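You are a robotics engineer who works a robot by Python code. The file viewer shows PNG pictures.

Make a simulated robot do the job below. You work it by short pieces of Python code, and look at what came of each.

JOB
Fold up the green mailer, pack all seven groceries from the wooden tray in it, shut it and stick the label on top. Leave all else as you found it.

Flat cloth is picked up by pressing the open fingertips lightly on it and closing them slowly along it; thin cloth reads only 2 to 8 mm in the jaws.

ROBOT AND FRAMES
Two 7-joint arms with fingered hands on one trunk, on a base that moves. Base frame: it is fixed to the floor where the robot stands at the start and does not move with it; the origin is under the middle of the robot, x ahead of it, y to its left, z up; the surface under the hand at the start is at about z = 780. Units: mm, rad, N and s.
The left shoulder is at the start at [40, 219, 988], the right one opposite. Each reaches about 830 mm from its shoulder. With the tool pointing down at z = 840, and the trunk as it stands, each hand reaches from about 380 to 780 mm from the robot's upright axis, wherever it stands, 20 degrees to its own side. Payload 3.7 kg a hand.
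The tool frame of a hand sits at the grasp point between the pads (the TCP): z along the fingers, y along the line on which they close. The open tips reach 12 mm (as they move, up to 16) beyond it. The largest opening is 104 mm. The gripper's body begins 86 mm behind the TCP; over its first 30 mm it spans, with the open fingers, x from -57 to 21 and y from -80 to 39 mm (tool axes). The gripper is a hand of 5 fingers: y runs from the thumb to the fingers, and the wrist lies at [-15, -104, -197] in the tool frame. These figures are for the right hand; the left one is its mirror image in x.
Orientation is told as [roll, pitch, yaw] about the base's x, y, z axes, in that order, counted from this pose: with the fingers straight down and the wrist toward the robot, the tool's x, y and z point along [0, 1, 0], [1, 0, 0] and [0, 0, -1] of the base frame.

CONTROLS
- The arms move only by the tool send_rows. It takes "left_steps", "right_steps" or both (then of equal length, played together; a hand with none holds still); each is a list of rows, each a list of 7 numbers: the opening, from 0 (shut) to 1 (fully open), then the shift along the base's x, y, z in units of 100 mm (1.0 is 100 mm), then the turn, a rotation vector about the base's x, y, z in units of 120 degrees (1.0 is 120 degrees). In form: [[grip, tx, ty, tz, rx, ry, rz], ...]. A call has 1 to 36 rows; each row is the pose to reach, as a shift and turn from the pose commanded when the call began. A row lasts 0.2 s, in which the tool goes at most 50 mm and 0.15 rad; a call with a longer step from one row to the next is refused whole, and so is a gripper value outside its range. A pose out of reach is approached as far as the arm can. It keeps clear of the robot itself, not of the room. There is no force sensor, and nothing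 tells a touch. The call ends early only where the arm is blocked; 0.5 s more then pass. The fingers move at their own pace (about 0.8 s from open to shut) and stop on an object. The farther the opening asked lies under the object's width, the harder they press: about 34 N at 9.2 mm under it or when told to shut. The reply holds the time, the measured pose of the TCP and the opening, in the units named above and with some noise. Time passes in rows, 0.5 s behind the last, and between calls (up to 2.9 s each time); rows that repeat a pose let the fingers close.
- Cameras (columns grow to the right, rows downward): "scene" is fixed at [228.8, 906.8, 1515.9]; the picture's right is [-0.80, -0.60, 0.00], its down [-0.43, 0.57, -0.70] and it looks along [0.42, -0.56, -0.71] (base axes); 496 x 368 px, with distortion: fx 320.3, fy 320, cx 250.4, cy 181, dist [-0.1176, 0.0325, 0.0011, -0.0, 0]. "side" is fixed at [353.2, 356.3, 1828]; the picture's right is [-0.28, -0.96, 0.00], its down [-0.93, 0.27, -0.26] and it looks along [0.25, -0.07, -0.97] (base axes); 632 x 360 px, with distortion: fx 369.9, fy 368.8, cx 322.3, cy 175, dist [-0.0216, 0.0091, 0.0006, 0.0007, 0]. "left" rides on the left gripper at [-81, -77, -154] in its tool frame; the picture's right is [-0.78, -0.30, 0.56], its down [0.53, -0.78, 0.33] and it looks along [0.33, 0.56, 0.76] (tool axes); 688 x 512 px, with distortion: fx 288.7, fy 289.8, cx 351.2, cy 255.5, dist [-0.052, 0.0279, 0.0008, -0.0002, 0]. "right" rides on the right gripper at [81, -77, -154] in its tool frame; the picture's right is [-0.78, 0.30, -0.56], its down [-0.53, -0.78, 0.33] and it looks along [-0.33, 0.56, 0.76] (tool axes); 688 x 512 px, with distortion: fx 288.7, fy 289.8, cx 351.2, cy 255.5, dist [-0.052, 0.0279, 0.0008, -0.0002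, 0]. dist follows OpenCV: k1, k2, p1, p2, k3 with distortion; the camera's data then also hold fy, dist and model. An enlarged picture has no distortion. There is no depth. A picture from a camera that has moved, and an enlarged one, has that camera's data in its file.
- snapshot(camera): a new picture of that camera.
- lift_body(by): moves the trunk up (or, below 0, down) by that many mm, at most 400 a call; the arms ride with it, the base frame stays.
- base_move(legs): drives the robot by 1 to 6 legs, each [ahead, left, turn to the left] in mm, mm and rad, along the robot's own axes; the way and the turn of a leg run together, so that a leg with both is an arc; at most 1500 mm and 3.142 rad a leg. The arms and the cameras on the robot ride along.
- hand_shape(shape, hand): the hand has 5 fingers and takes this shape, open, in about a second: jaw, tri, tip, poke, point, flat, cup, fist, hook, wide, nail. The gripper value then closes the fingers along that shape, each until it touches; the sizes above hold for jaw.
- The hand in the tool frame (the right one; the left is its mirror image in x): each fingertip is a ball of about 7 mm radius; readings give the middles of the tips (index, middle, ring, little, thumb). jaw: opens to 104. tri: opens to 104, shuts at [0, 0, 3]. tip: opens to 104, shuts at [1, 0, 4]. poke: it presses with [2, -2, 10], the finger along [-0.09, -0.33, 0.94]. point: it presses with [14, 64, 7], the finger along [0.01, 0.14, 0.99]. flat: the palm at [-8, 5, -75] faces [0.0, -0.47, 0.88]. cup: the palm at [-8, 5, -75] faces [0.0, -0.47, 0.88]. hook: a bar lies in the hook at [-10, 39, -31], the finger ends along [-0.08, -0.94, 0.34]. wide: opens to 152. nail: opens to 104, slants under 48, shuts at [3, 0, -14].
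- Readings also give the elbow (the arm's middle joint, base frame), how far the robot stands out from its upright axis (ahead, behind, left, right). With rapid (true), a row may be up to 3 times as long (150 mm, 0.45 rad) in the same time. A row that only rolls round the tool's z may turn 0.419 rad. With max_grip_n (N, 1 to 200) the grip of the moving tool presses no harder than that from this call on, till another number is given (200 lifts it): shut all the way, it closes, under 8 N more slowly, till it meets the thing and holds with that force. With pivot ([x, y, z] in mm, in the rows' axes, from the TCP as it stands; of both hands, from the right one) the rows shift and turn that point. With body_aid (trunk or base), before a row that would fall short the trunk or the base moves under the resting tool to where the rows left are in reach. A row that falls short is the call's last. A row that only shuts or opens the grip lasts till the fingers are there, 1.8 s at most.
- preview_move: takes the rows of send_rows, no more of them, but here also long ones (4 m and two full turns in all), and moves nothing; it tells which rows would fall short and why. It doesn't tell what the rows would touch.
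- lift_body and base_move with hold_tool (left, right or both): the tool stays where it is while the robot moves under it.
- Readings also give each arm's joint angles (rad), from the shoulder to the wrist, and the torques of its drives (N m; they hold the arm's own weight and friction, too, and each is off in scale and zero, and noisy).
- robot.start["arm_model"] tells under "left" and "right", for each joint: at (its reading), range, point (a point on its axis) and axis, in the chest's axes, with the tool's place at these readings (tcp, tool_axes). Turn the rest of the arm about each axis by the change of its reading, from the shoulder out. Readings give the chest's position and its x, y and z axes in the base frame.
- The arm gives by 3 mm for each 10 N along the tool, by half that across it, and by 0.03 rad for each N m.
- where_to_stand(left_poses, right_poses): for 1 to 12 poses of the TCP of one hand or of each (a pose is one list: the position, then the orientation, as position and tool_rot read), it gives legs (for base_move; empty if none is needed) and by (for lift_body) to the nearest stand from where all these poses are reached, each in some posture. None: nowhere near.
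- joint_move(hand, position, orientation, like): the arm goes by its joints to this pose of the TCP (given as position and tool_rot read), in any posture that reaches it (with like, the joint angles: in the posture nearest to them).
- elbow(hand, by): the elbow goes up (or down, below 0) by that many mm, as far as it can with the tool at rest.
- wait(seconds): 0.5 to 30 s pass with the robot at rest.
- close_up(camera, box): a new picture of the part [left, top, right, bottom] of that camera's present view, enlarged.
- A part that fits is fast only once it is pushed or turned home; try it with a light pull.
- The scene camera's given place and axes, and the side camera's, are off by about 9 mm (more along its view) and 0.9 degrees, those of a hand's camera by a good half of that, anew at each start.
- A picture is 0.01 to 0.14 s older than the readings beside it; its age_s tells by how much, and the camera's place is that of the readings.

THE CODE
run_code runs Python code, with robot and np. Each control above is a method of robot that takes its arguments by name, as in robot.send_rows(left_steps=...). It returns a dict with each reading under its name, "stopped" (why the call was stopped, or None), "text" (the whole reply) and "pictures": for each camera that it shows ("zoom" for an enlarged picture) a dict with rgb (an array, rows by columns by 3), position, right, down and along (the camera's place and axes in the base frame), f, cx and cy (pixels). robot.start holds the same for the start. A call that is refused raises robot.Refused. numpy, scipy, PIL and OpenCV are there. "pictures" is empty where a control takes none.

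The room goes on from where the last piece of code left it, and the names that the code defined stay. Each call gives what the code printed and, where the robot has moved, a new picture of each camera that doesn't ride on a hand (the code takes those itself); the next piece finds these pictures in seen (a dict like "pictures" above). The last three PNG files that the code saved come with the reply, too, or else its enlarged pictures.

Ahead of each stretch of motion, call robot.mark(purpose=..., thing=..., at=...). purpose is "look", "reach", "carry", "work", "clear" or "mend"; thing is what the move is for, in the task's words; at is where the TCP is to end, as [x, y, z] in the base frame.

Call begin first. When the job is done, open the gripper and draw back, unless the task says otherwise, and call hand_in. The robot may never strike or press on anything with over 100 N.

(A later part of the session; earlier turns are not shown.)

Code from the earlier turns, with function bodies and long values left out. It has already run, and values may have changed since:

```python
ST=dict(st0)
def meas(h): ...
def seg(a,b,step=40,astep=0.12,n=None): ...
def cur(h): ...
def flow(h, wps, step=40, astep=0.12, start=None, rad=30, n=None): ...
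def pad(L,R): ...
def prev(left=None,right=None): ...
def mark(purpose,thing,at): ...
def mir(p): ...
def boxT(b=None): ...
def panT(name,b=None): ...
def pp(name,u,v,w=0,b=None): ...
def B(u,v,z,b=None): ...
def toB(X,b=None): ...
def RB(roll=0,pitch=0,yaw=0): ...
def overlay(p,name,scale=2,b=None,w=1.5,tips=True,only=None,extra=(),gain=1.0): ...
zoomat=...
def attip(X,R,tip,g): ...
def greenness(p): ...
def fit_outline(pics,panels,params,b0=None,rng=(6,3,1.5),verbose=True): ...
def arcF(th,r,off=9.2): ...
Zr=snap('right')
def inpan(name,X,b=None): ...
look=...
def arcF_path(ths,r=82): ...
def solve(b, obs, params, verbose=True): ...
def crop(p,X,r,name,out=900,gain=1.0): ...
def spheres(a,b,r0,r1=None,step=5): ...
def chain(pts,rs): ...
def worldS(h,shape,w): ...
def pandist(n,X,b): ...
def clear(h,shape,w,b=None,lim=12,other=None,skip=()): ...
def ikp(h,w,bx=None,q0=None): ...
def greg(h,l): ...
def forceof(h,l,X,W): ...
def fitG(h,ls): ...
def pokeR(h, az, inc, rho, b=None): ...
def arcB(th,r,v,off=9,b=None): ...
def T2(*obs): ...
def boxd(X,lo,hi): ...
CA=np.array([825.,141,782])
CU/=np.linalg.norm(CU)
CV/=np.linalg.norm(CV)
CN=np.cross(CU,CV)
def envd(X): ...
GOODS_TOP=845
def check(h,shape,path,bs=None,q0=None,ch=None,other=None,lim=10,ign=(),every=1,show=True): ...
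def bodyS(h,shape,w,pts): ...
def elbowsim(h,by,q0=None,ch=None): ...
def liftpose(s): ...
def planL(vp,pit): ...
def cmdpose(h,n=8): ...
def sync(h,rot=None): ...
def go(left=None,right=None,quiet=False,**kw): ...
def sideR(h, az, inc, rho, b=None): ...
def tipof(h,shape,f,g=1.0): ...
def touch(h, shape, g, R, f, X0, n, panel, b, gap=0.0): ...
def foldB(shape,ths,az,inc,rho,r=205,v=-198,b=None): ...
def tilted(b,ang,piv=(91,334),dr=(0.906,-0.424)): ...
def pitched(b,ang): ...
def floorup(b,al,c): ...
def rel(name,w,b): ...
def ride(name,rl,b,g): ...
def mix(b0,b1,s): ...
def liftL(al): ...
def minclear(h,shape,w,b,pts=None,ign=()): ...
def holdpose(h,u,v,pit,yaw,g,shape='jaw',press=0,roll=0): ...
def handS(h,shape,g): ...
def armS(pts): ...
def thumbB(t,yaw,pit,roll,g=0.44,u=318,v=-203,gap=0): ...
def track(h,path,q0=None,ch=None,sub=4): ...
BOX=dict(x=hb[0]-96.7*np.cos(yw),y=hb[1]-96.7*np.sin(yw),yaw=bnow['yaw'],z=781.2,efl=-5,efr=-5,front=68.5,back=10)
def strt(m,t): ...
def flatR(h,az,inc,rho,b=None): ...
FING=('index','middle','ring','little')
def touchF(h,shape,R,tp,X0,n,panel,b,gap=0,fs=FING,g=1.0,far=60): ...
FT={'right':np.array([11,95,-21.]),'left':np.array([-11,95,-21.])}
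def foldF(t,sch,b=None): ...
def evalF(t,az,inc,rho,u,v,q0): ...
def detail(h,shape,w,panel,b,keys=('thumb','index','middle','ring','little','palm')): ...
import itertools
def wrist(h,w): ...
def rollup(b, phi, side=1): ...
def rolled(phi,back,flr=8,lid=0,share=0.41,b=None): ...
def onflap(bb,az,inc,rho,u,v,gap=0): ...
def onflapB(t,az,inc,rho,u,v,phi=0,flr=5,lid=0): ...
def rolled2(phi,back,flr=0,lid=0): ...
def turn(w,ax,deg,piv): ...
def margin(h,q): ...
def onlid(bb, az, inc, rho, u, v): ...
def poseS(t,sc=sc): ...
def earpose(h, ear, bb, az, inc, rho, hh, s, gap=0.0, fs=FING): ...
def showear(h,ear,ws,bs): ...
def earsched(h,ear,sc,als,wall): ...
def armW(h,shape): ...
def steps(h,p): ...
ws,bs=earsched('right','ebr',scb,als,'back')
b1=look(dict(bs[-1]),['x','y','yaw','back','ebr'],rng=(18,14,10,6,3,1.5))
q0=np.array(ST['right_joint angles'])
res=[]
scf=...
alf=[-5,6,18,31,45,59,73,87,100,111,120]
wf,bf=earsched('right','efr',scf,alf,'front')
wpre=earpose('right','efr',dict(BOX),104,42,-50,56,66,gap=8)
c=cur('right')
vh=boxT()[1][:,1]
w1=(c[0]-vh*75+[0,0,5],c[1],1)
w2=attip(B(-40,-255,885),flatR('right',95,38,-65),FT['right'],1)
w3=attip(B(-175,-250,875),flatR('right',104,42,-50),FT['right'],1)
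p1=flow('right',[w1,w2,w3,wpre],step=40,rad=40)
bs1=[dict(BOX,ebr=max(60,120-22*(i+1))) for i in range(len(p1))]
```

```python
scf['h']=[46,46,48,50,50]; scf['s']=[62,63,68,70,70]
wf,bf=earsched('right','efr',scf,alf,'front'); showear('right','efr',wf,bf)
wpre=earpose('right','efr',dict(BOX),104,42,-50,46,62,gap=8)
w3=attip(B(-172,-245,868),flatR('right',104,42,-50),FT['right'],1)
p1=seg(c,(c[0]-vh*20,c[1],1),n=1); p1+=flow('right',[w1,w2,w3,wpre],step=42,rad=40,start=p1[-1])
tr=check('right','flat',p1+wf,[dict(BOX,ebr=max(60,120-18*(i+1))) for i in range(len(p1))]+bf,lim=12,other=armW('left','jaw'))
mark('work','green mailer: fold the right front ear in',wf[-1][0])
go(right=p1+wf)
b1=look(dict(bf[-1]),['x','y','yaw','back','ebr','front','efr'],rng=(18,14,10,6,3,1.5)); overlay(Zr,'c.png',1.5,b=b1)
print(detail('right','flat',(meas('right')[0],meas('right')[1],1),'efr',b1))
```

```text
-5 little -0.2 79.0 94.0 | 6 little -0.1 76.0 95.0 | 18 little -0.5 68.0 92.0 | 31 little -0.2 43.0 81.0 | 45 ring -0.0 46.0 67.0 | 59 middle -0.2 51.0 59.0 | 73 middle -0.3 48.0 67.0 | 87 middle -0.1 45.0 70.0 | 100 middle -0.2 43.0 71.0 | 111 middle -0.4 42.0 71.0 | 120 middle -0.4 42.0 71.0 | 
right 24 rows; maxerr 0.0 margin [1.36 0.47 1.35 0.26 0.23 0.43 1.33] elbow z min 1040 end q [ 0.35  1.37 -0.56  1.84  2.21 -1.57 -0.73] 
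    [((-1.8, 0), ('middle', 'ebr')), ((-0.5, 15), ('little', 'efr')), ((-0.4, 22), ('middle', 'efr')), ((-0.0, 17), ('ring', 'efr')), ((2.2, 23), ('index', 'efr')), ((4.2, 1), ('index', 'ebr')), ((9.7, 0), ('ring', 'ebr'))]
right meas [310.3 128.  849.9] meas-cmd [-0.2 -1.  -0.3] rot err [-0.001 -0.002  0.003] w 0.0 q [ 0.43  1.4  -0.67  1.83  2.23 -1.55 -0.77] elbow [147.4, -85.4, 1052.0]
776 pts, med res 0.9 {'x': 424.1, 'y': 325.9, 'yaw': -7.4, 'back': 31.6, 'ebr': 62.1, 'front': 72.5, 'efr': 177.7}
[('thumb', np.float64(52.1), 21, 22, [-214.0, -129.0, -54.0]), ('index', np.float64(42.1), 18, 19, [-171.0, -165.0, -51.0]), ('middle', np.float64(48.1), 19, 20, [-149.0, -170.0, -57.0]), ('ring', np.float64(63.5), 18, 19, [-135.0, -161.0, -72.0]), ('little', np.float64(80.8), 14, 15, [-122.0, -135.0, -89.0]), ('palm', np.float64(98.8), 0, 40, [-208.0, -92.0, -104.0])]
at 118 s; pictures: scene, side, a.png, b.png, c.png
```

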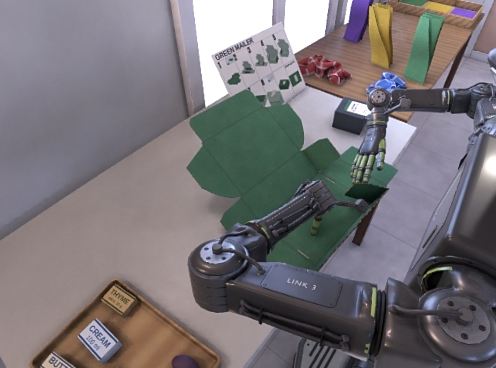

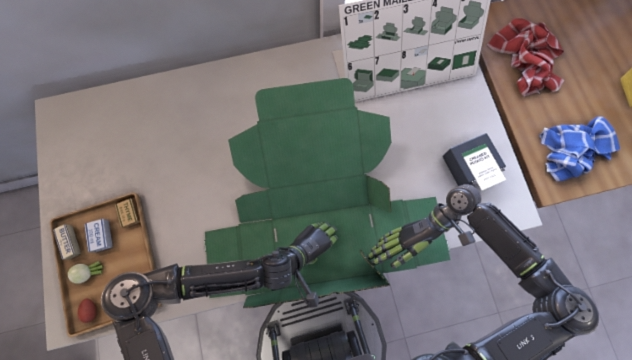

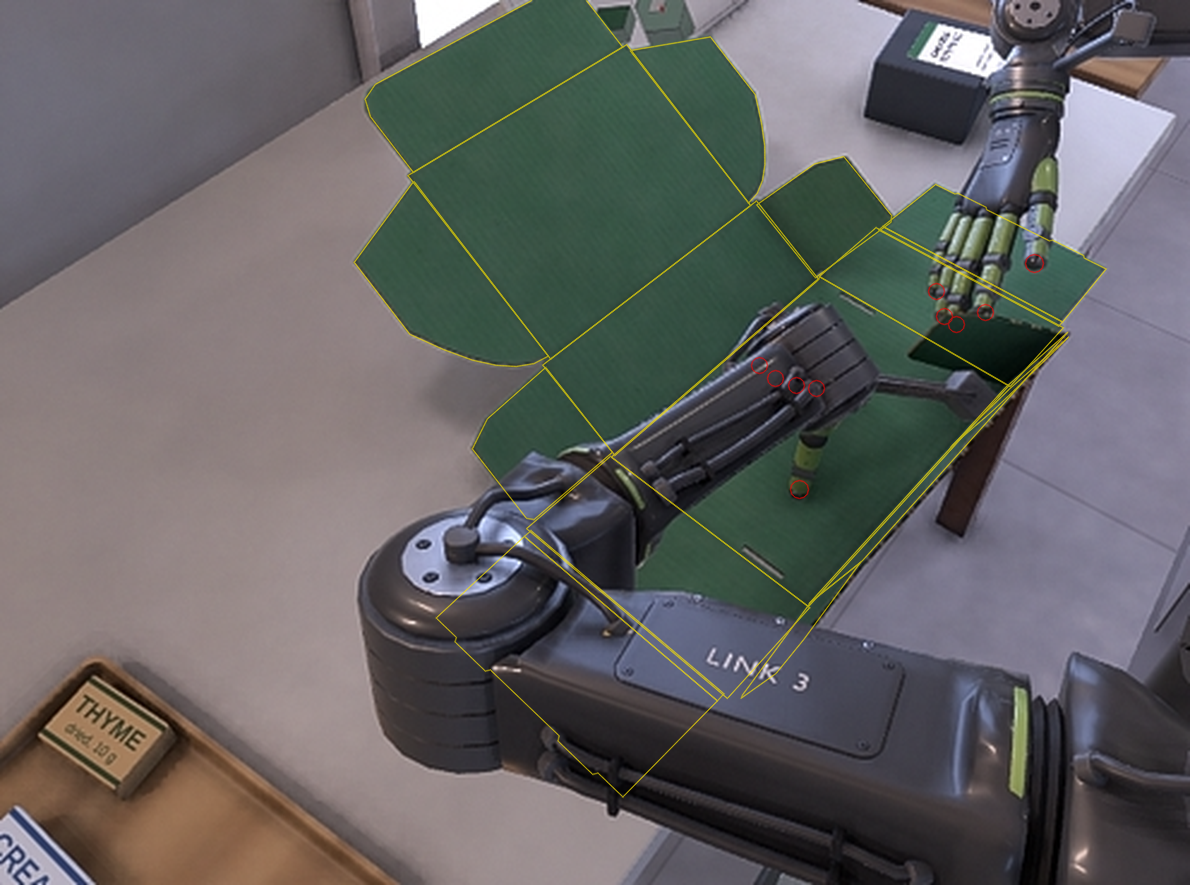

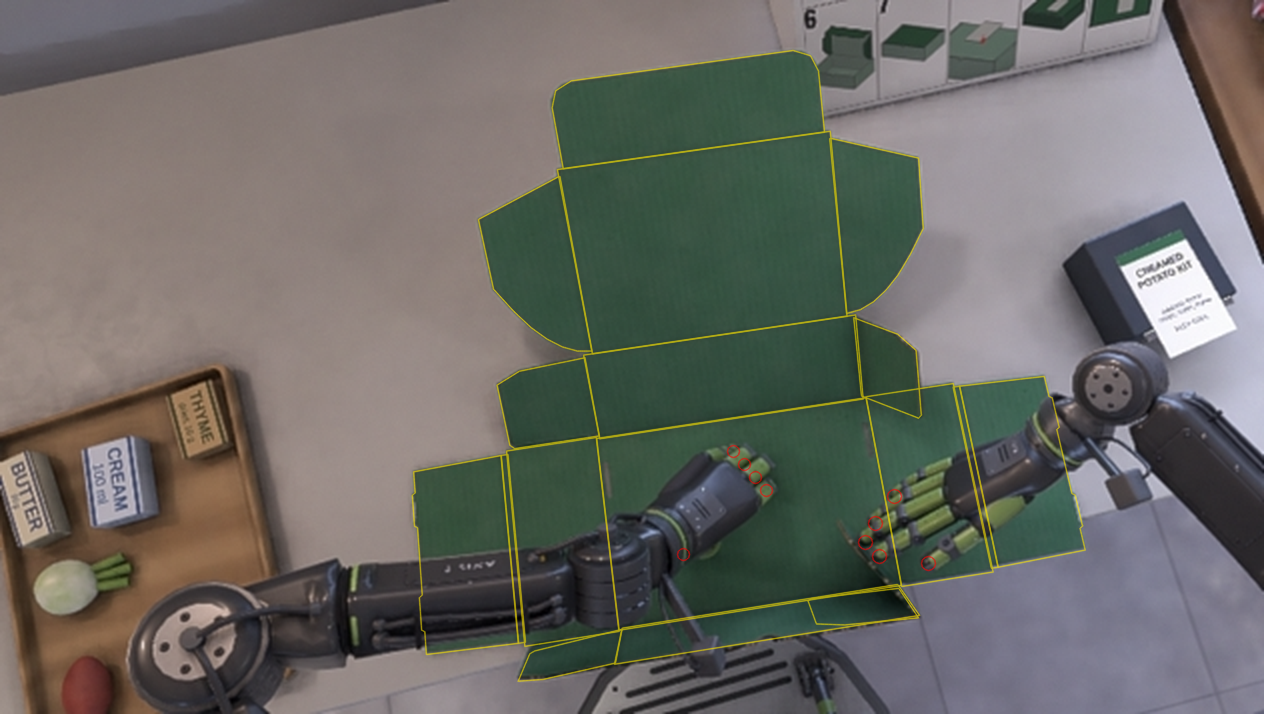

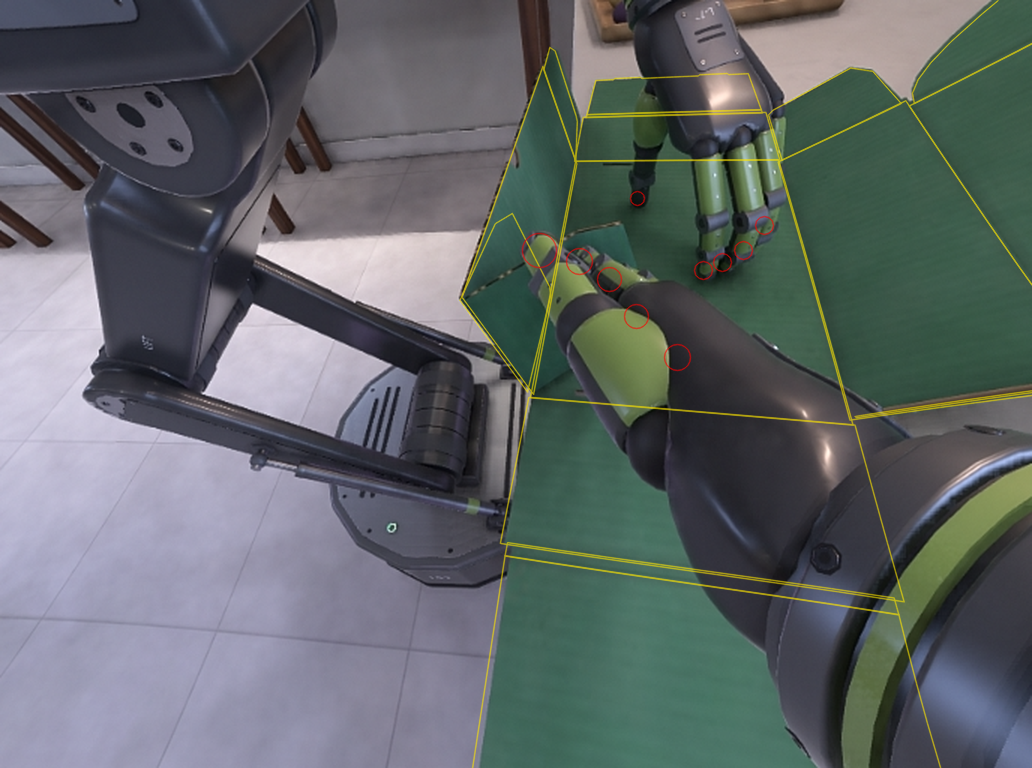

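```python
BOX.update(x=424.2,y=325.9,yaw=-7.4,back=31.6,ebr=62,efr=61,front=72)
Z=zoomat('side',np.array([330,-20,780.]),45,'a.png',1.5)
EDGE=lambda y:335+(y-416)*(9/346 if y<416 else 13/324)
def envd(X):
    Y=X-CA; Q=np.c_[Y@CU,Y@CV,Y@CN]; Xs=X.copy(); Xs[:,0]-=np.where(X[:,1]<416,335+(X[:,1]-416)*9/346,335+(X[:,1]-416)*13/324)
    return {'table':boxd(Xs,(0,-300,745),(780,1110,779.7)),'disp':boxd(X,(445,-210,780),(598,-80,856)),'card':boxd(Q,(0,0,-2),(302,428,2)),'tray':boxd(X,(388,800,780),(725,1065,803)),'goods':boxd(X,(400,815,780),(715,1050,GOODS_TOP))}
overlay(Z,'a.png',1.5,b=BOX,tips=False,only=['inr','outr'],extra=[np.array([EDGE(y),y,779.7]) for y in(-20,-60,-100)])
def under(h,panel,bb,az,inc,rho,f,u,v,gap=0.0,pans=None):
    R=flatR(h,az,inc,rho); S=handS(h,'flat',1.0); A=np.vstack([S[k] for k in FING]); n=-panT(panel,bb)[1][:,2]; P=pp(panel,u,v,0,bb)-R@S[f][-1,:3]
    for k in np.arange(70,-10,-0.5):
        X=P+n*k+A[:,:3]@R.T
        if min((pandist(p,X,bb)-A[:,3]).min() for p in (pans or [panel]))<=gap: break
    return (P+n*k,R,1.0)
q0=np.array(ST['right_joint angles']); res=[]
for az,inc,(rho,f) in itertools.product((65,78,90),(8,18,28),((-110,'little'),(-90,'little'),(-125,'little'),(0,'index'),(20,'index'))):
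    w=under('right','inr',BOX,az,inc,rho,f,-77,-316,gap=4); t1=track('right',seg(cur('right'),w,n=5),q0,sub=2); q,e,pts=t1[-1]
    mc=minclear('right','flat',w,BOX,pts,[(k,'inr') for k in FING]); mg=min(margin('right',t[0]) for t in t1)
    dd=min(detail('right','flat',w,'inr',BOX,FING),key=lambda x:x[1])
    res.append((round(min(mc[0],12)+min(mg,0.3)*40-max(t[1] for t in t1),1),az,inc,rho,mc,dd[0],dd[4],round(mg,2),q.round(2).tolist()))
res.sort(reverse=True); [print(r) for r in res[:12]];
```

```text
(np.float64(11.5), 78, 8, 20, (10.6, 'index', 'table'), 'index', [-83.0, -337.0, -13.0], 0.02, [-0.61, 1.19, -0.12, 1.02, 2.83, -1.83, -0.53])
(np.float64(11.2), 90, 18, 0, (10.6, 'index', 'table'), 'index', [-78.0, -337.0, -13.0], 0.02, [0.01, 1.39, -0.95, 0.97, 2.85, -1.76, -1.01])
(np.float64(11.2), 65, 8, 20, (10.6, 'index', 'table'), 'index', [-87.0, -336.0, -13.0], 0.02, [-0.93, 1.03, 0.25, 1.23, 2.85, -1.63, -0.46])
(np.float64(11.0), 78, 28, -90, (10.6, 'little', 'table'), 'little', [-85.0, -339.0, -12.0], 0.01, [1.44, 1.81, -2.4, 1.51, 2.85, -1.1, -2.43])
(np.float64(11.0), 65, 28, -110, (10.6, 'little', 'table'), 'little', [-93.0, -341.0, -12.0], 0.01, [1.63, 1.97, -2.54, 1.6, 2.85, -0.92, -2.69])
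(np.float64(10.9), 90, 18, 20, (10.6, 'index', 'table'), 'index', [-78.0, -337.0, -13.0], 0.01, [-0.24, 1.41, -0.68, 1.04, 2.85, -1.77, -0.64])
(np.float64(10.7), 65, 28, -90, (10.6, 'little', 'table'), 'little', [-92.0, -341.0, -12.0], 0.0, [1.51, 1.96, -2.45, 1.66, 2.86, -0.92, -2.34])
(np.float64(10.6), 90, 8, 20, (10.6, 'index', 'table'), 'index', [-78.0, -338.0, -13.0], 0.0, [-0.02, 1.25, -0.83, 0.8, 2.84, -2.01, -0.66])
(np.float64(10.6), 78, 28, -110, (10.6, 'little', 'table'), 'little', [-85.0, -340.0, -12.0], 0.0, [1.64, 1.8, -2.57, 1.45, 2.86, -1.1, -2.78])
(np.float64(9.4), 90, 8, 0, (9.3, 'middle', 'table'), 'index', [-78.0, -338.0, -13.0], 0.0, [0.08, 1.21, -0.9, 0.72, 2.79, -2.0, -1.02])
(np.float64(9.3), 65, 28, 0, (10.6, 'index', 'table'), 'index', [-91.0, -341.0, -11.0], 0.02, [1.64, 1.95, -2.52, 1.51, 2.83, -1.22, -0.76])
(np.float64(9.1), 78, 8, 0, (8.1, 'middle', 'table'), 'index', [-83.0, -337.0, -13.0], 0.02, [-0.48, 1.2, -0.3, 0.95, 2.84, -1.81, -0.92])
at 118 s; pictures: a.png
```

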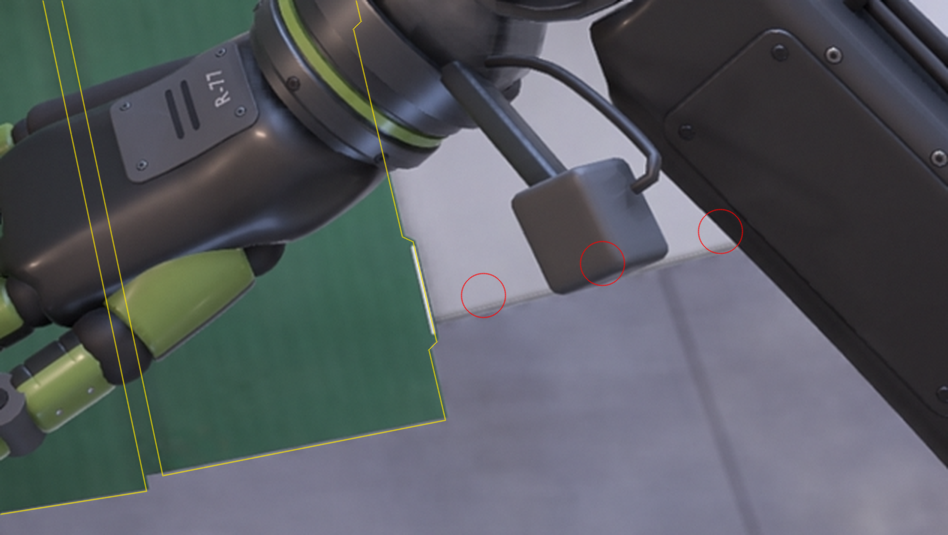

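```python
EDGE=lambda y:330+(y-416)*np.where(np.asarray(y)<416,9/346,13/324)
def envd(X):
    Y=X-CA; Q=np.c_[Y@CU,Y@CV,Y@CN]; Xs=X.copy(); Xs[:,0]-=EDGE(X[:,1])
    return {'table':boxd(Xs,(0,-300,745),(780,1110,779.7)),'disp':boxd(X,(445,-210,780),(598,-80,856)),'card':boxd(Q,(0,0,-2),(302,428,2)),'tray':boxd(X,(388,800,780),(725,1065,803)),'goods':boxd(X,(400,815,780),(715,1050,GOODS_TOP))}
res=[]
for az,inc,(rho,f) in itertools.product((78,90,102),(32,40,48),((-90,'little'),(-110,'little'),(-10,'index'),(10,'index'))):
    w=under('right','inr',BOX,az,inc,rho,f,-80,-320,gap=3); t1=track('right',seg(cur('right'),w,n=5),q0,sub=2); q,e,pts=t1[-1]
    mc=minclear('right','flat',w,BOX,pts,[(k,'inr') for k in FING]); mg=min(margin('right',t[0]) for t in t1)
    dd=min(detail('right','flat',w,'inr',BOX,FING),key=lambda x:x[1])
    res.append((round(min(mc[0],9)+min(mg,0.3)*40-max(t[1] for t in t1),1),az,inc,rho,mc,dd[0],dd[4],round(mg,2),q.round(2).tolist()))
res.sort(reverse=True); [print(r) for r in res[:14]];
```

```text
(np.float64(20.7), 102, 48, -90, (8.7, 'little', 'table'), 'little', [-79.0, -342.0, -10.0], 0.33, [0.22, 1.77, -1.15, 1.61, 2.53, -0.99, -2.37])
(np.float64(19.2), 102, 48, -110, (8.7, 'little', 'table'), 'little', [-79.0, -343.0, -9.0], 0.26, [0.23, 1.73, -1.14, 1.55, 2.56, -1.0, -2.74])
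(np.float64(17.4), 102, 48, 10, (5.4, 'palm', 'table'), 'index', [-77.0, -341.0, -10.0], 0.31, [0.11, 1.74, -0.99, 1.49, 2.55, -1.29, -0.65])
(np.float64(17.4), 102, 40, -90, (8.4, 'little', 'table'), 'little', [-79.0, -341.0, -10.0], 0.22, [0.17, 1.7, -1.11, 1.47, 2.64, -1.15, -2.47])
(np.float64(16.3), 90, 48, -90, (9.0, 'little', 'table'), 'little', [-84.0, -341.0, -10.0], 0.18, [0.31, 1.83, -1.33, 1.71, 2.68, -0.84, -2.35])
(np.float64(15.2), 102, 40, -110, (8.4, 'little', 'table'), 'little', [-79.0, -342.0, -9.0], 0.17, [0.17, 1.65, -1.09, 1.41, 2.66, -1.16, -2.83])
(np.float64(15.0), 102, 40, 10, (4.2, 'palm', 'table'), 'index', [-77.0, -341.0, -10.0], 0.27, [0.1, 1.64, -0.96, 1.34, 2.59, -1.46, -0.72])
(np.float64(15.0), 90, 48, -110, (9.0, 'little', 'table'), 'little', [-84.0, -342.0, -9.0], 0.15, [0.35, 1.8, -1.35, 1.65, 2.71, -0.84, -2.72])
(np.float64(14.7), 102, 32, -90, (8.1, 'little', 'table'), 'little', [-78.0, -339.0, -11.0], 0.16, [0.11, 1.61, -1.05, 1.33, 2.7, -1.32, -2.54])
(np.float64(13.0), 102, 32, -110, (8.2, 'little', 'table'), 'little', [-78.0, -340.0, -11.0], 0.12, [0.12, 1.56, -1.02, 1.26, 2.7, -1.34, -2.88])
(np.float64(12.8), 90, 48, -10, (6.9, 'middle', 'table'), 'index', [-82.0, -342.0, -9.0], 0.15, [0.11, 1.8, -1.12, 1.55, 2.71, -1.11, -0.98])
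(np.float64(12.5), 102, 32, 10, (2.0, 'palm', 'table'), 'index', [-77.0, -339.0, -11.0], 0.26, [0.1, 1.53, -0.92, 1.16, 2.6, -1.65, -0.76])
(np.float64(12.3), 90, 48, 10, (9.0, 'index', 'table'), 'index', [-82.0, -341.0, -10.0], 0.08, [0.09, 1.83, -1.13, 1.59, 2.78, -1.11, -0.68])
(np.float64(11.3), 78, 48, -90, (9.1, 'little', 'table'), 'little', [-89.0, -344.0, -8.0], 0.06, [0.42, 1.88, -1.51, 1.81, 2.8, -0.68, -2.32])
at 118 s; pictures: none, as the robot has not moved
```

```python
def earfor(bb,ear,side,lo):
    # smallest ear angle that clears the side wall
    for a in np.arange(lo,150,1.0):
        b=dict(bb); b[ear]=a; su=1 if ear[1]=='b' else -1; sv=1 if ear[2]=='l' else -1
        X=[pp(ear,su*u,sv*v,0,b) for u,v in((100,228),(104.5,232),(171.8,232),(183,207))]
        if min(inpan(side,x,b)[2] for x in X)>=3: return a
    return a
def sidepath(h,rows):
    s='r' if h=='right' else 'l'; sv=-1 if h=='right' else 1; ws=[]; bs=[]
    for phi,sp,az,inc,rho,u,v in rows:
        bb=dict(BOX); bb['out'+s]=phi; bb['sp'+s]=sp/2; bb['in'+s]=sp/2
        for e in('ef'+s,'eb'+s): bb[e]=earfor(bb,e,'out'+s,BOX[e])
        ws.append(under(h,('in' if v>243 else 'out')+s,bb,az,inc,rho,'middle',u,sv*v,pans=['in'+s,'out'+s,'sp'+s])); bs.append(bb)
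    return ws,bs
rowsR=[(0,0,100,46,-90,-123,297),(3,5,100,46,-90,-123,297),(9,10,100,46,-90,-122,296),(17,11,100,45,-90,-108,294),(26,11,101,44,-90,-86,288),(36,11,102,43,-90,-64,278),(47,10,103,42,-90,-52,262),(59,7,104,41,-90,-48,240),(72,2,105,40,-90,-46,222),(85,0,106,39,-90,-45,216),(97,0,106,38,-90,-45,215),(108,0,106,37,-90,-45,215),(116,0,106,36,-90,-45,215)]
wsS,bsS=sidepath('right',rowsR)
for w,bb in zip(wsS,bsS):
    dd=min([d+(p,) for p in('inr','outr') for d in detail('right','flat',w,p,bb,FING)],key=lambda x:x[1]); print(bb['outr'],dd[0],dd[5],dd[4],'ears',bb['efr'],bb['ebr'],minclear('right','flat',w,bb,None,[(k,p) for k in FING for p in('inr','outr','spr')]))
w0=(wsS[0][0]+[0,0,-4],wsS[0][1],1); d=w0[1]@np.array([0,.7,.714])
c=cur('right'); wa=(c[0]-vh*80+[0,0,3],c[1],1); wb=(w0[0]-vh*40+[-8,0,50],w0[1],1); wc=(w0[0]-vh*22+[-4,0,6],w0[1],1)
p1=seg(c,(c[0]-vh*20,c[1],1),n=1); p1+=flow('right',[wa,wb,wc,w0],step=40,rad=26,start=p1[-1]); steps('right',p1+wsS[1:])
tr=check('right','flat',p1,[dict(BOX,efr=max(61,122-18*(i+1))) for i in range(len(p1))],lim=12,other=armW('left','jaw'))
tr=check('right','flat',wsS,bsS,q0=tr[-1][0],lim=12,other=armW('left','jaw'))
print([minclear('left','jaw',(meas('left')[0],meas('left')[1],.8),bb,None,[(k,p) for k in list(FING)+['thumb'] for p in('floor','table')]) for bb in bsS[-2:]])
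```

```text
0 ring inr [-96.0, -338.0, -6.0] ears 61.0 62.0 (3.4, 'little', 'table')
3 ring inr [-97.0, -335.0, -7.0] ears 61.0 62.0 (3.8, 'little', 'table')
9 ring inr [-97.0, -335.0, -7.0] ears 61.0 62.0 (18.2, 'little', 'table')
17 ring inr [-83.0, -336.0, -9.0] ears 61.0 62.0 (38.5, 'ring', 'table')
26 ring inr [-59.0, -336.0, -10.0] ears 61.0 62.0 (36.0, 'palm', 'inr')
36 ring inr [-42.0, -284.0, -8.0] ears 66.0 62.0 (27.0, 'thumb', 'inr')
47 ring inr [-30.0, -268.0, -8.0] ears 73.0 62.0 (26.0, 'palm', 'inr')
59 ring inr [-26.0, -245.0, -8.0] ears 79.0 63.0 (33.4, 'palm', 'inr')
72 middle outr [-46.0, -222.0, -8.0] ears 84.0 75.0 (19.1, 'ring', 'efr')
85 middle outr [-45.0, -216.0, -8.0] ears 89.0 86.0 (7.9, 'middle', 'efr')
97 middle outr [-45.0, -215.0, -8.0] ears 101.0 101.0 (7.6, 'middle', 'efr')
108 middle outr [-45.0, -215.0, -8.0] ears 119.0 118.0 (16.5, 'middle', 'efr')
116 middle outr [-45.0, -215.0, -8.0] ears 135.0 131.0 (25.0, 'index', 'efr')
steps [20, 22, 37, 29, 25, 25, 25, 25, 25, 28, 36, 15, 30, 32, 29, 37, 38, 30, 31, 27, 19, 16, 14, 11] [0.0, 0.0, 0.02, 0.11, 0.11, 0.11, 0.11, 0.11, 0.11, 0.1, 0.0, 0.0, 0.0, 0.0, 0.02, 0.02, 0.02, 0.02, 0.02, 0.02, 0.02, 0.02, 0.02, 0.02]
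right 12 rows; maxerr 0.0 margin [1.44 0.73 1.32 0.72 0.27 0.37 0.58] elbow z min 1059 end q [ 0.32  1.73 -1.24  1.57  2.54 -1.02 -2.36] 
    [((-2.9, 0), ('middle', 'efr')), ((-0.1, 0), ('index', 'efr')), ((2.2, 11), ('ring', 'inr')), ((3.4, 11), ('little', 'table')), ((5.4, 11), ('little', 'inr')), ((9.9, 1), ('ring', 'efr')), ((11.2, 11), ('palm', 'table'))]
right 13 rows; maxerr 0.0 margin [1.48 0.67 1.33 0.65 0.29 0.7  0.64] elbow z min 1078 end q [ 0.38  1.5  -0.7   1.86  2.26 -1.24 -1.64] 
    [((-0.5, 6), ('ring', 'inr')), ((-0.5, 9), ('middle', 'outr')), ((-0.4, 8), ('ring', 'outr')), ((0.0, 7), ('ring', 'spr')), ((0.2, 7), ('middle', 'spr')), ((0.5, 6), ('middle', 'inr')), ((2.6, 1), ('little', 'inr')), ((3.4, 0), ('little', 'table')), ((6.0, 5), ('index', 'inr')), ((7.6, 10), ('middle', 'efr')), ((9.2, 9), ('ring', 'efr')), ((10.0, 8), ('index', 'outr'))]
[(43.2, 'little', 'back'), (43.2, 'little', 'back')]
at 118 s; pictures: none, as the robot has not moved
```

```python
rowsR=[(0,0,98,46,-100,-124,297),(3,5,98,46,-100,-124,297),(9,10,99,46,-99,-122,296),(17,11,100,45,-96,-108,294),(26,11,101,44,-93,-86,288),(36,11,102,43,-90,-64,278),(47,10,103,42,-90,-52,262),(59,7,104,41,-90,-48,240),(72,2,105,40,-90,-46,222),(85,0,106,39,-90,-45,216),(95,0,106,38,-90,-45,215),(101,0,106,38,-90,-45,215)]
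wsS,bsS=sidepath('right',rowsR)
print(detail('right','flat',wsS[0],'inr',BOX,FING),[toB(x[-1,:3]).round() for k,x in worldS('right','flat',wsS[0]).items() if k in FING])
w0=(wsS[0][0]+[0,0,-4],wsS[0][1],1)
wb=(w0[0]-vh*42+[-10,0,50],w0[1],1); wc=(w0[0]-vh*24+[-5,0,4],w0[1],1)
p1=seg(c,(c[0]-vh*20,c[1],1),n=1); p1+=flow('right',[wa,wb,wc,w0],step=40,rad=22,start=p1[-1]); steps('right',p1)
tr=check('right','flat',p1,[dict(BOX,efr=max(61,122-18*(i+1))) for i in range(len(p1))],lim=12,other=armW('left','jaw'))
if max(t[1] for t in tr)<1 and min(margin('right',t[0]) for t in tr)>0.12:
    mark('reach','green mailer: under the right side panel',w0[0])
    go(right=p1)
    b1=look(dict(BOX),['x','y','yaw','back','ebr','front','efr'],rng=(6,3,1.5)); overlay(Zr,'c.png',1.5,b=b1)
```

```text
[('index', np.float64(41.7), 6, 19, [-138.0, -349.0, -13.0]), ('middle', np.float64(21.3), 5, 20, [-118.0, -345.0, -6.0]), ('ring', np.float64(1.8), 5, 19, [-99.0, -341.0, -4.0]), ('little', np.float64(-0.2), 5, 15, [-76.0, -342.0, -5.0])] [array([-143., -309.,  732.]), array([-124., -297.,  728.]), array([-103., -298.,  737.]), array([ -76., -315.,  748.])]
steps [20, 23, 39, 25, 22, 22, 22, 22, 22, 22, 27, 38, 15] [0.0, 0.0, 0.03, 0.12, 0.12, 0.12, 0.12, 0.12, 0.12, 0.12, 0.09, 0.0, 0.0]
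right 13 rows; maxerr 0.0 margin [1.44 0.72 1.27 0.72 0.23 0.37 0.39] elbow z min 1059 end q [ 0.36  1.73 -1.29  1.58  2.58 -0.98 -2.54] 
    [((-2.9, 0), ('middle', 'efr')), ((-0.1, 0), ('index', 'efr')), ((2.2, 12), ('little', 'inr')), ((3.3, 12), ('ring', 'inr')), ((4.3, 12), ('little', 'table')), ((10.4, 0), ('ring', 'efr'))]
right meas [267.6 -55.7 709.2] meas-cmd [-1.1 -0.6 -0.4] rot err [-0.007 -0.002  0.   ] w 0.0 q [ 0.36  1.73 -1.29  1.58  2.58 -0.98 -2.54] elbow [103.0, -93.4, 1141.3]
842 pts, med res 0.91 {'x': 423.8, 'y': 325.6, 'yaw': -7.3, 'back': 31.8, 'ebr': 62.5, 'front': 67.0, 'efr': 61.0}
at 121 s; pictures: scene, side, a.png, b.png, c.png
```

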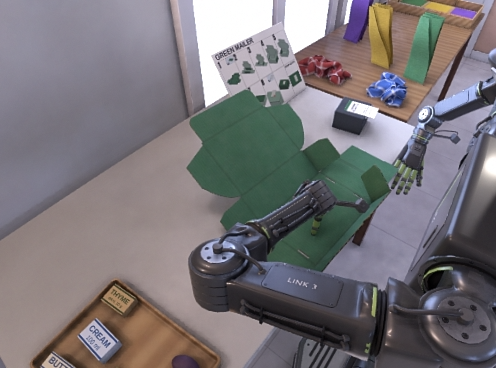

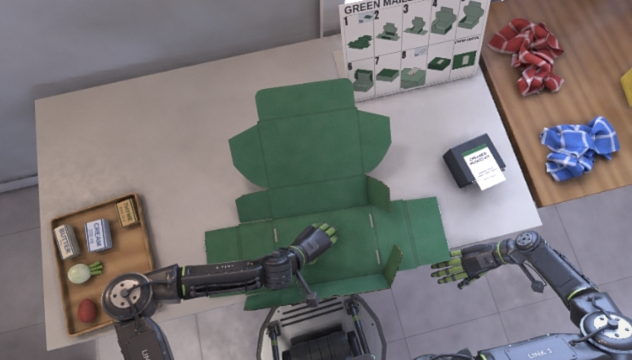

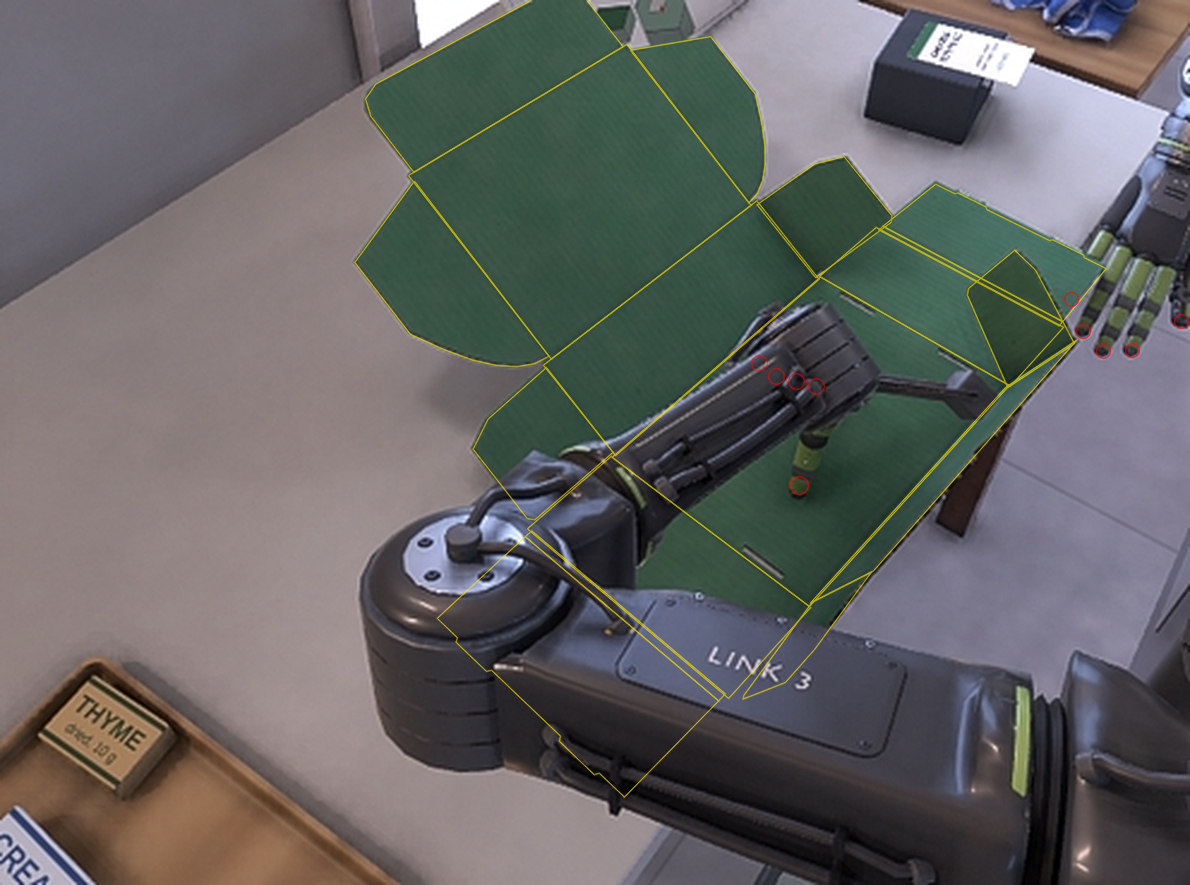

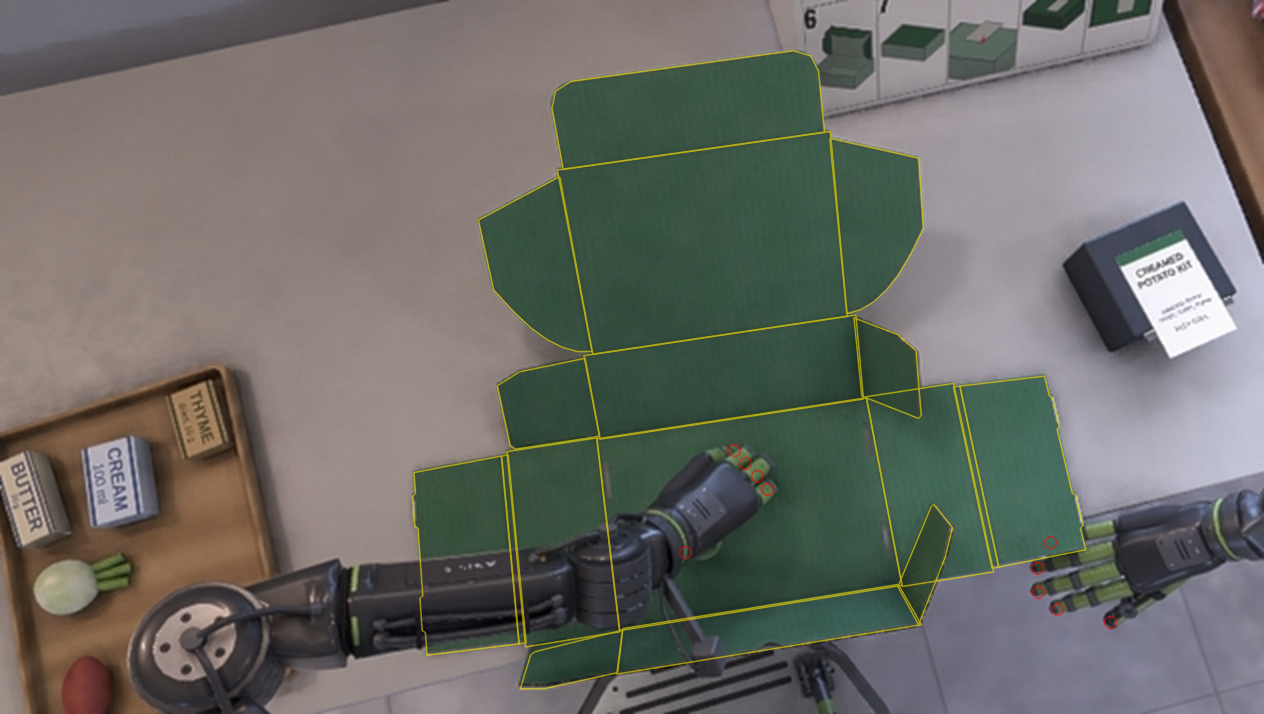

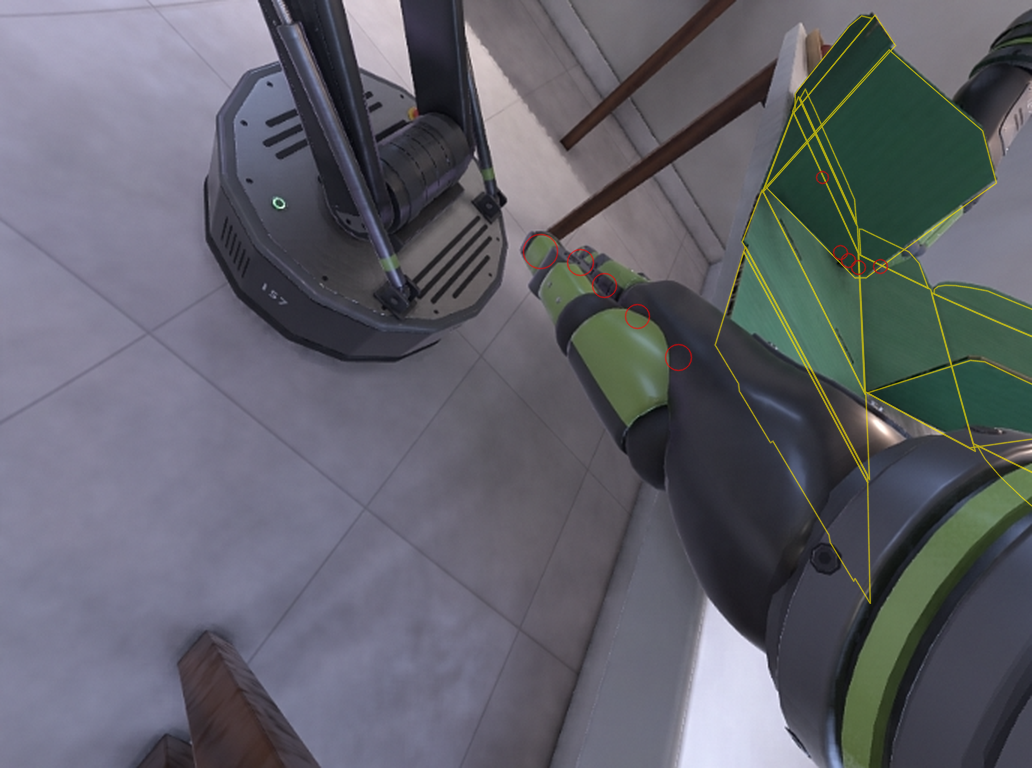

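```python
BOX.update(x=423.9,y=325.7,yaw=-7.3,front=67.5,back=31.8)
wsS,bsS=sidepath('right',rowsR)
p=seg(cur('right'),wsS[1],n=2)+wsS[2:8]; steps('right',p)
tr=check('right','flat',p,[bsS[0]]+bsS[1:8],lim=10,other=armW('left','jaw'))
mark('work','green mailer: fold the right side wall up',wsS[-1][0])
go(right=p)
b1=look(dict(bsS[7]),['x','y','yaw','outr','inr','front','efr','back','ebr'],rng=(10,6,3,1.5)); overlay(Zr,'c.png',1.5,b=b1)
```

```text
steps [15, 15, 33, 28, 35, 36, 30, 31] [0.0, 0.0, 0.01, 0.05, 0.05, 0.05, 0.02, 0.02]
right 8 rows; maxerr 0.0 margin [1.52 0.69 1.29 0.75 0.28 0.7  0.48] elbow z min 1135 end q [ 0.37  1.69 -0.75  1.76  2.37 -1.29 -1.83] 
    [((-5.4, 0), ('little', 'inr')), ((-0.5, 6), ('ring', 'inr')), ((0.0, 7), ('ring', 'spr')), ((0.2, 7), ('middle', 'spr')), ((0.5, 6), ('middle', 'inr')), ((0.6, 7), ('middle', 'outr')), ((3.6, 7), ('ring', 'outr')), ((4.4, 0), ('little', 'table')), ((6.0, 5), ('index', 'inr'))]
right meas [353.9  31.3 837.2] meas-cmd [ 1.3 -0.9  0.3] rot err [-0.001  0.001 -0.002] w 0.0 q [ 0.34  1.7  -0.72  1.76  2.39 -1.29 -1.84] elbow [110.7, -96.2, 1138.0]
660 pts, med res 0.62 {'x': 424.0, 'y': 325.8, 'yaw': -7.4, 'outr': 59.1, 'inr': 5.7, 'front': 63.1, 'efr': 73.3, 'back': 31.9, 'ebr': 65.1}
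at 123 s; pictures: scene, side, a.png, b.png, c.png
```

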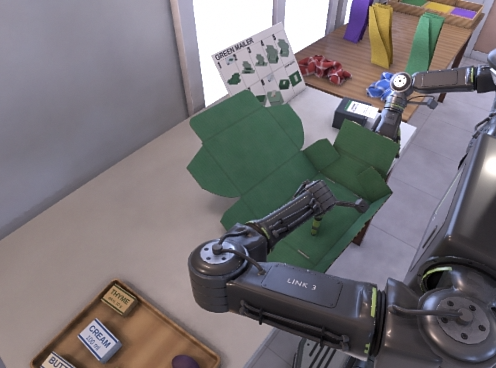

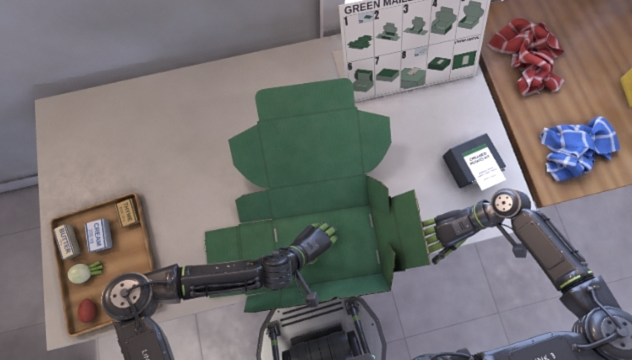

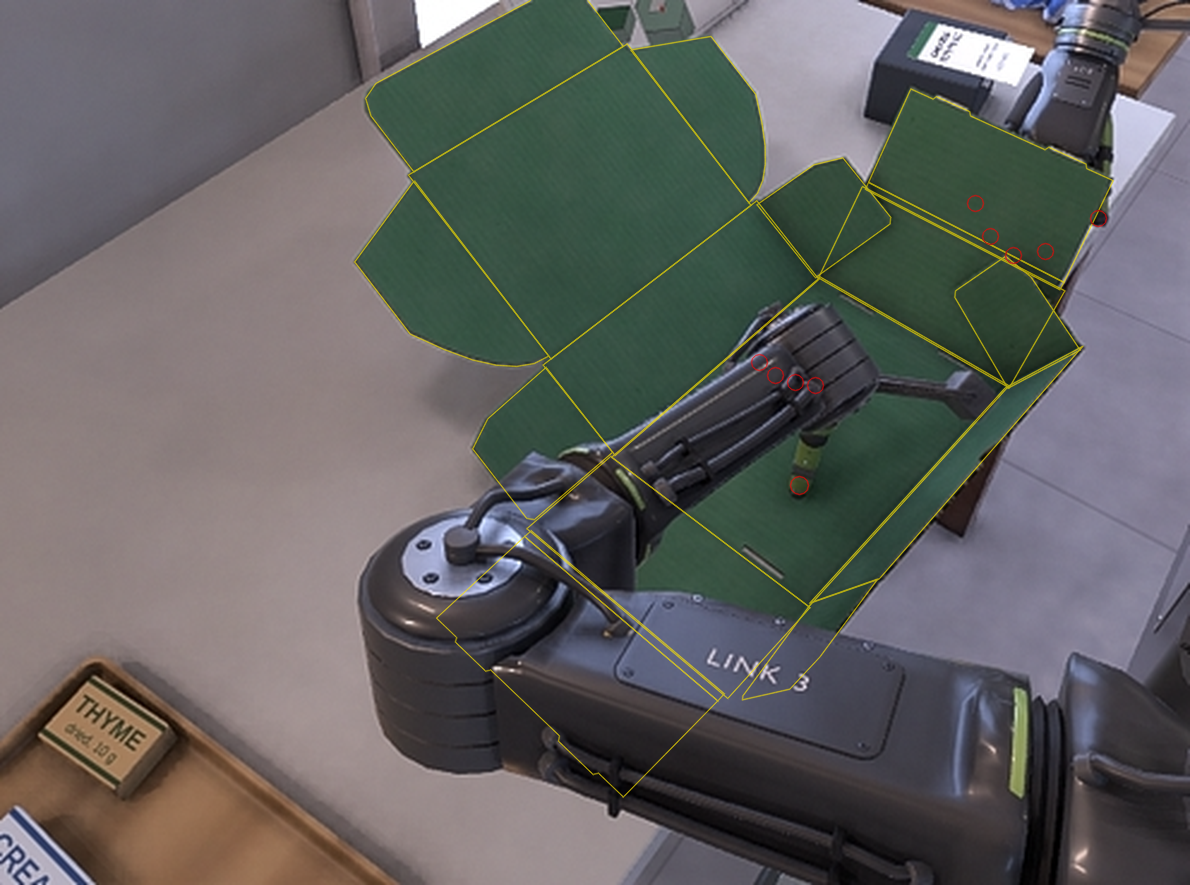

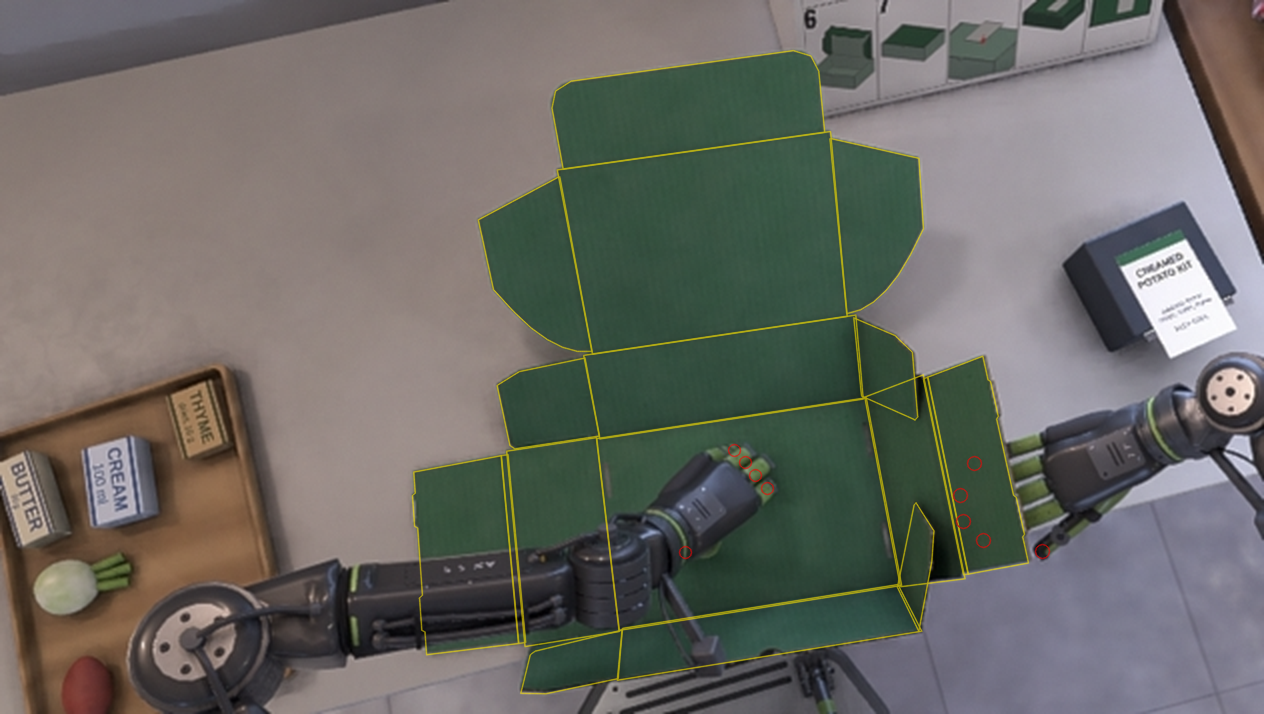

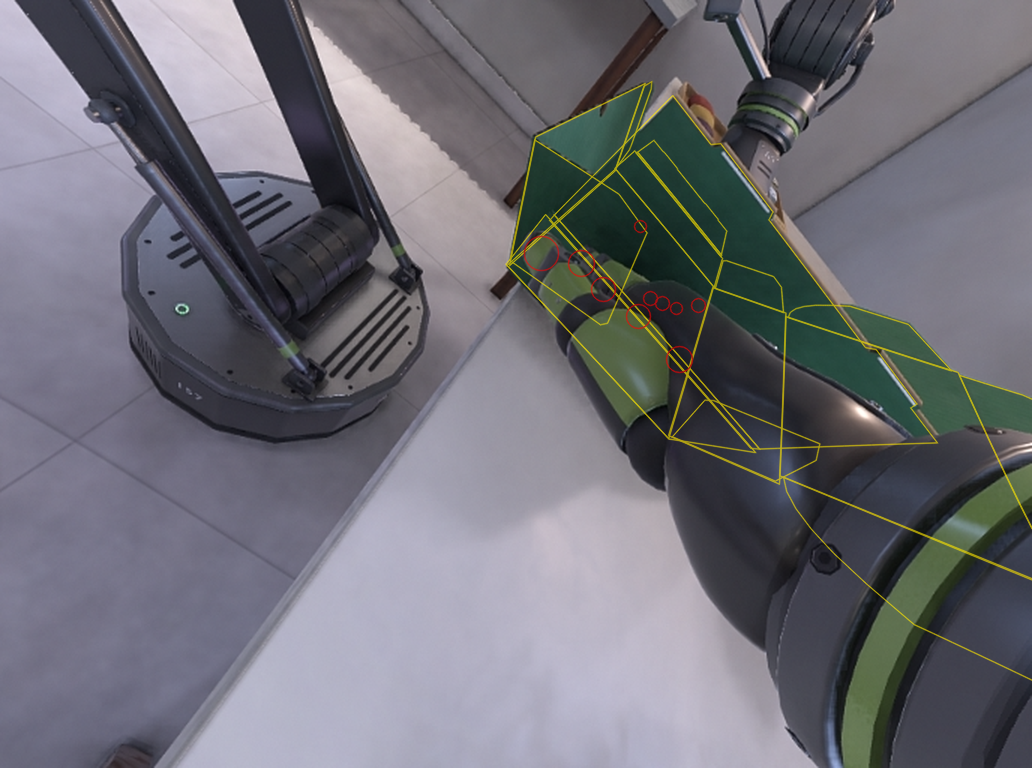

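```python
go(right=wsS[8:])
b1=look(dict(bsS[-1],front=62),['x','y','yaw','outr','inr','front','efr','back','ebr'],rng=(10,6,3,1.5)); overlay(Zr,'c.png',1.5,b=b1)
```

```text
right meas [367.8  96.1 828.6] meas-cmd [0.9 0.7 3.4] rot err [ 0.024 -0.006 -0.004] w 0.0 q [ 0.35  1.56 -0.66  1.84  2.31 -1.26 -1.7 ] elbow [128.1, -91.9, 1098.1]
796 pts, med res 0.54 {'x': 424.1, 'y': 325.9, 'yaw': -7.4, 'outr': 97.8, 'inr': 13.4, 'front': 60.4, 'efr': 122.7, 'back': 31.3, 'ebr': 105.8}
at 124 s; pictures: scene, side, a.png, b.png, c.png
```

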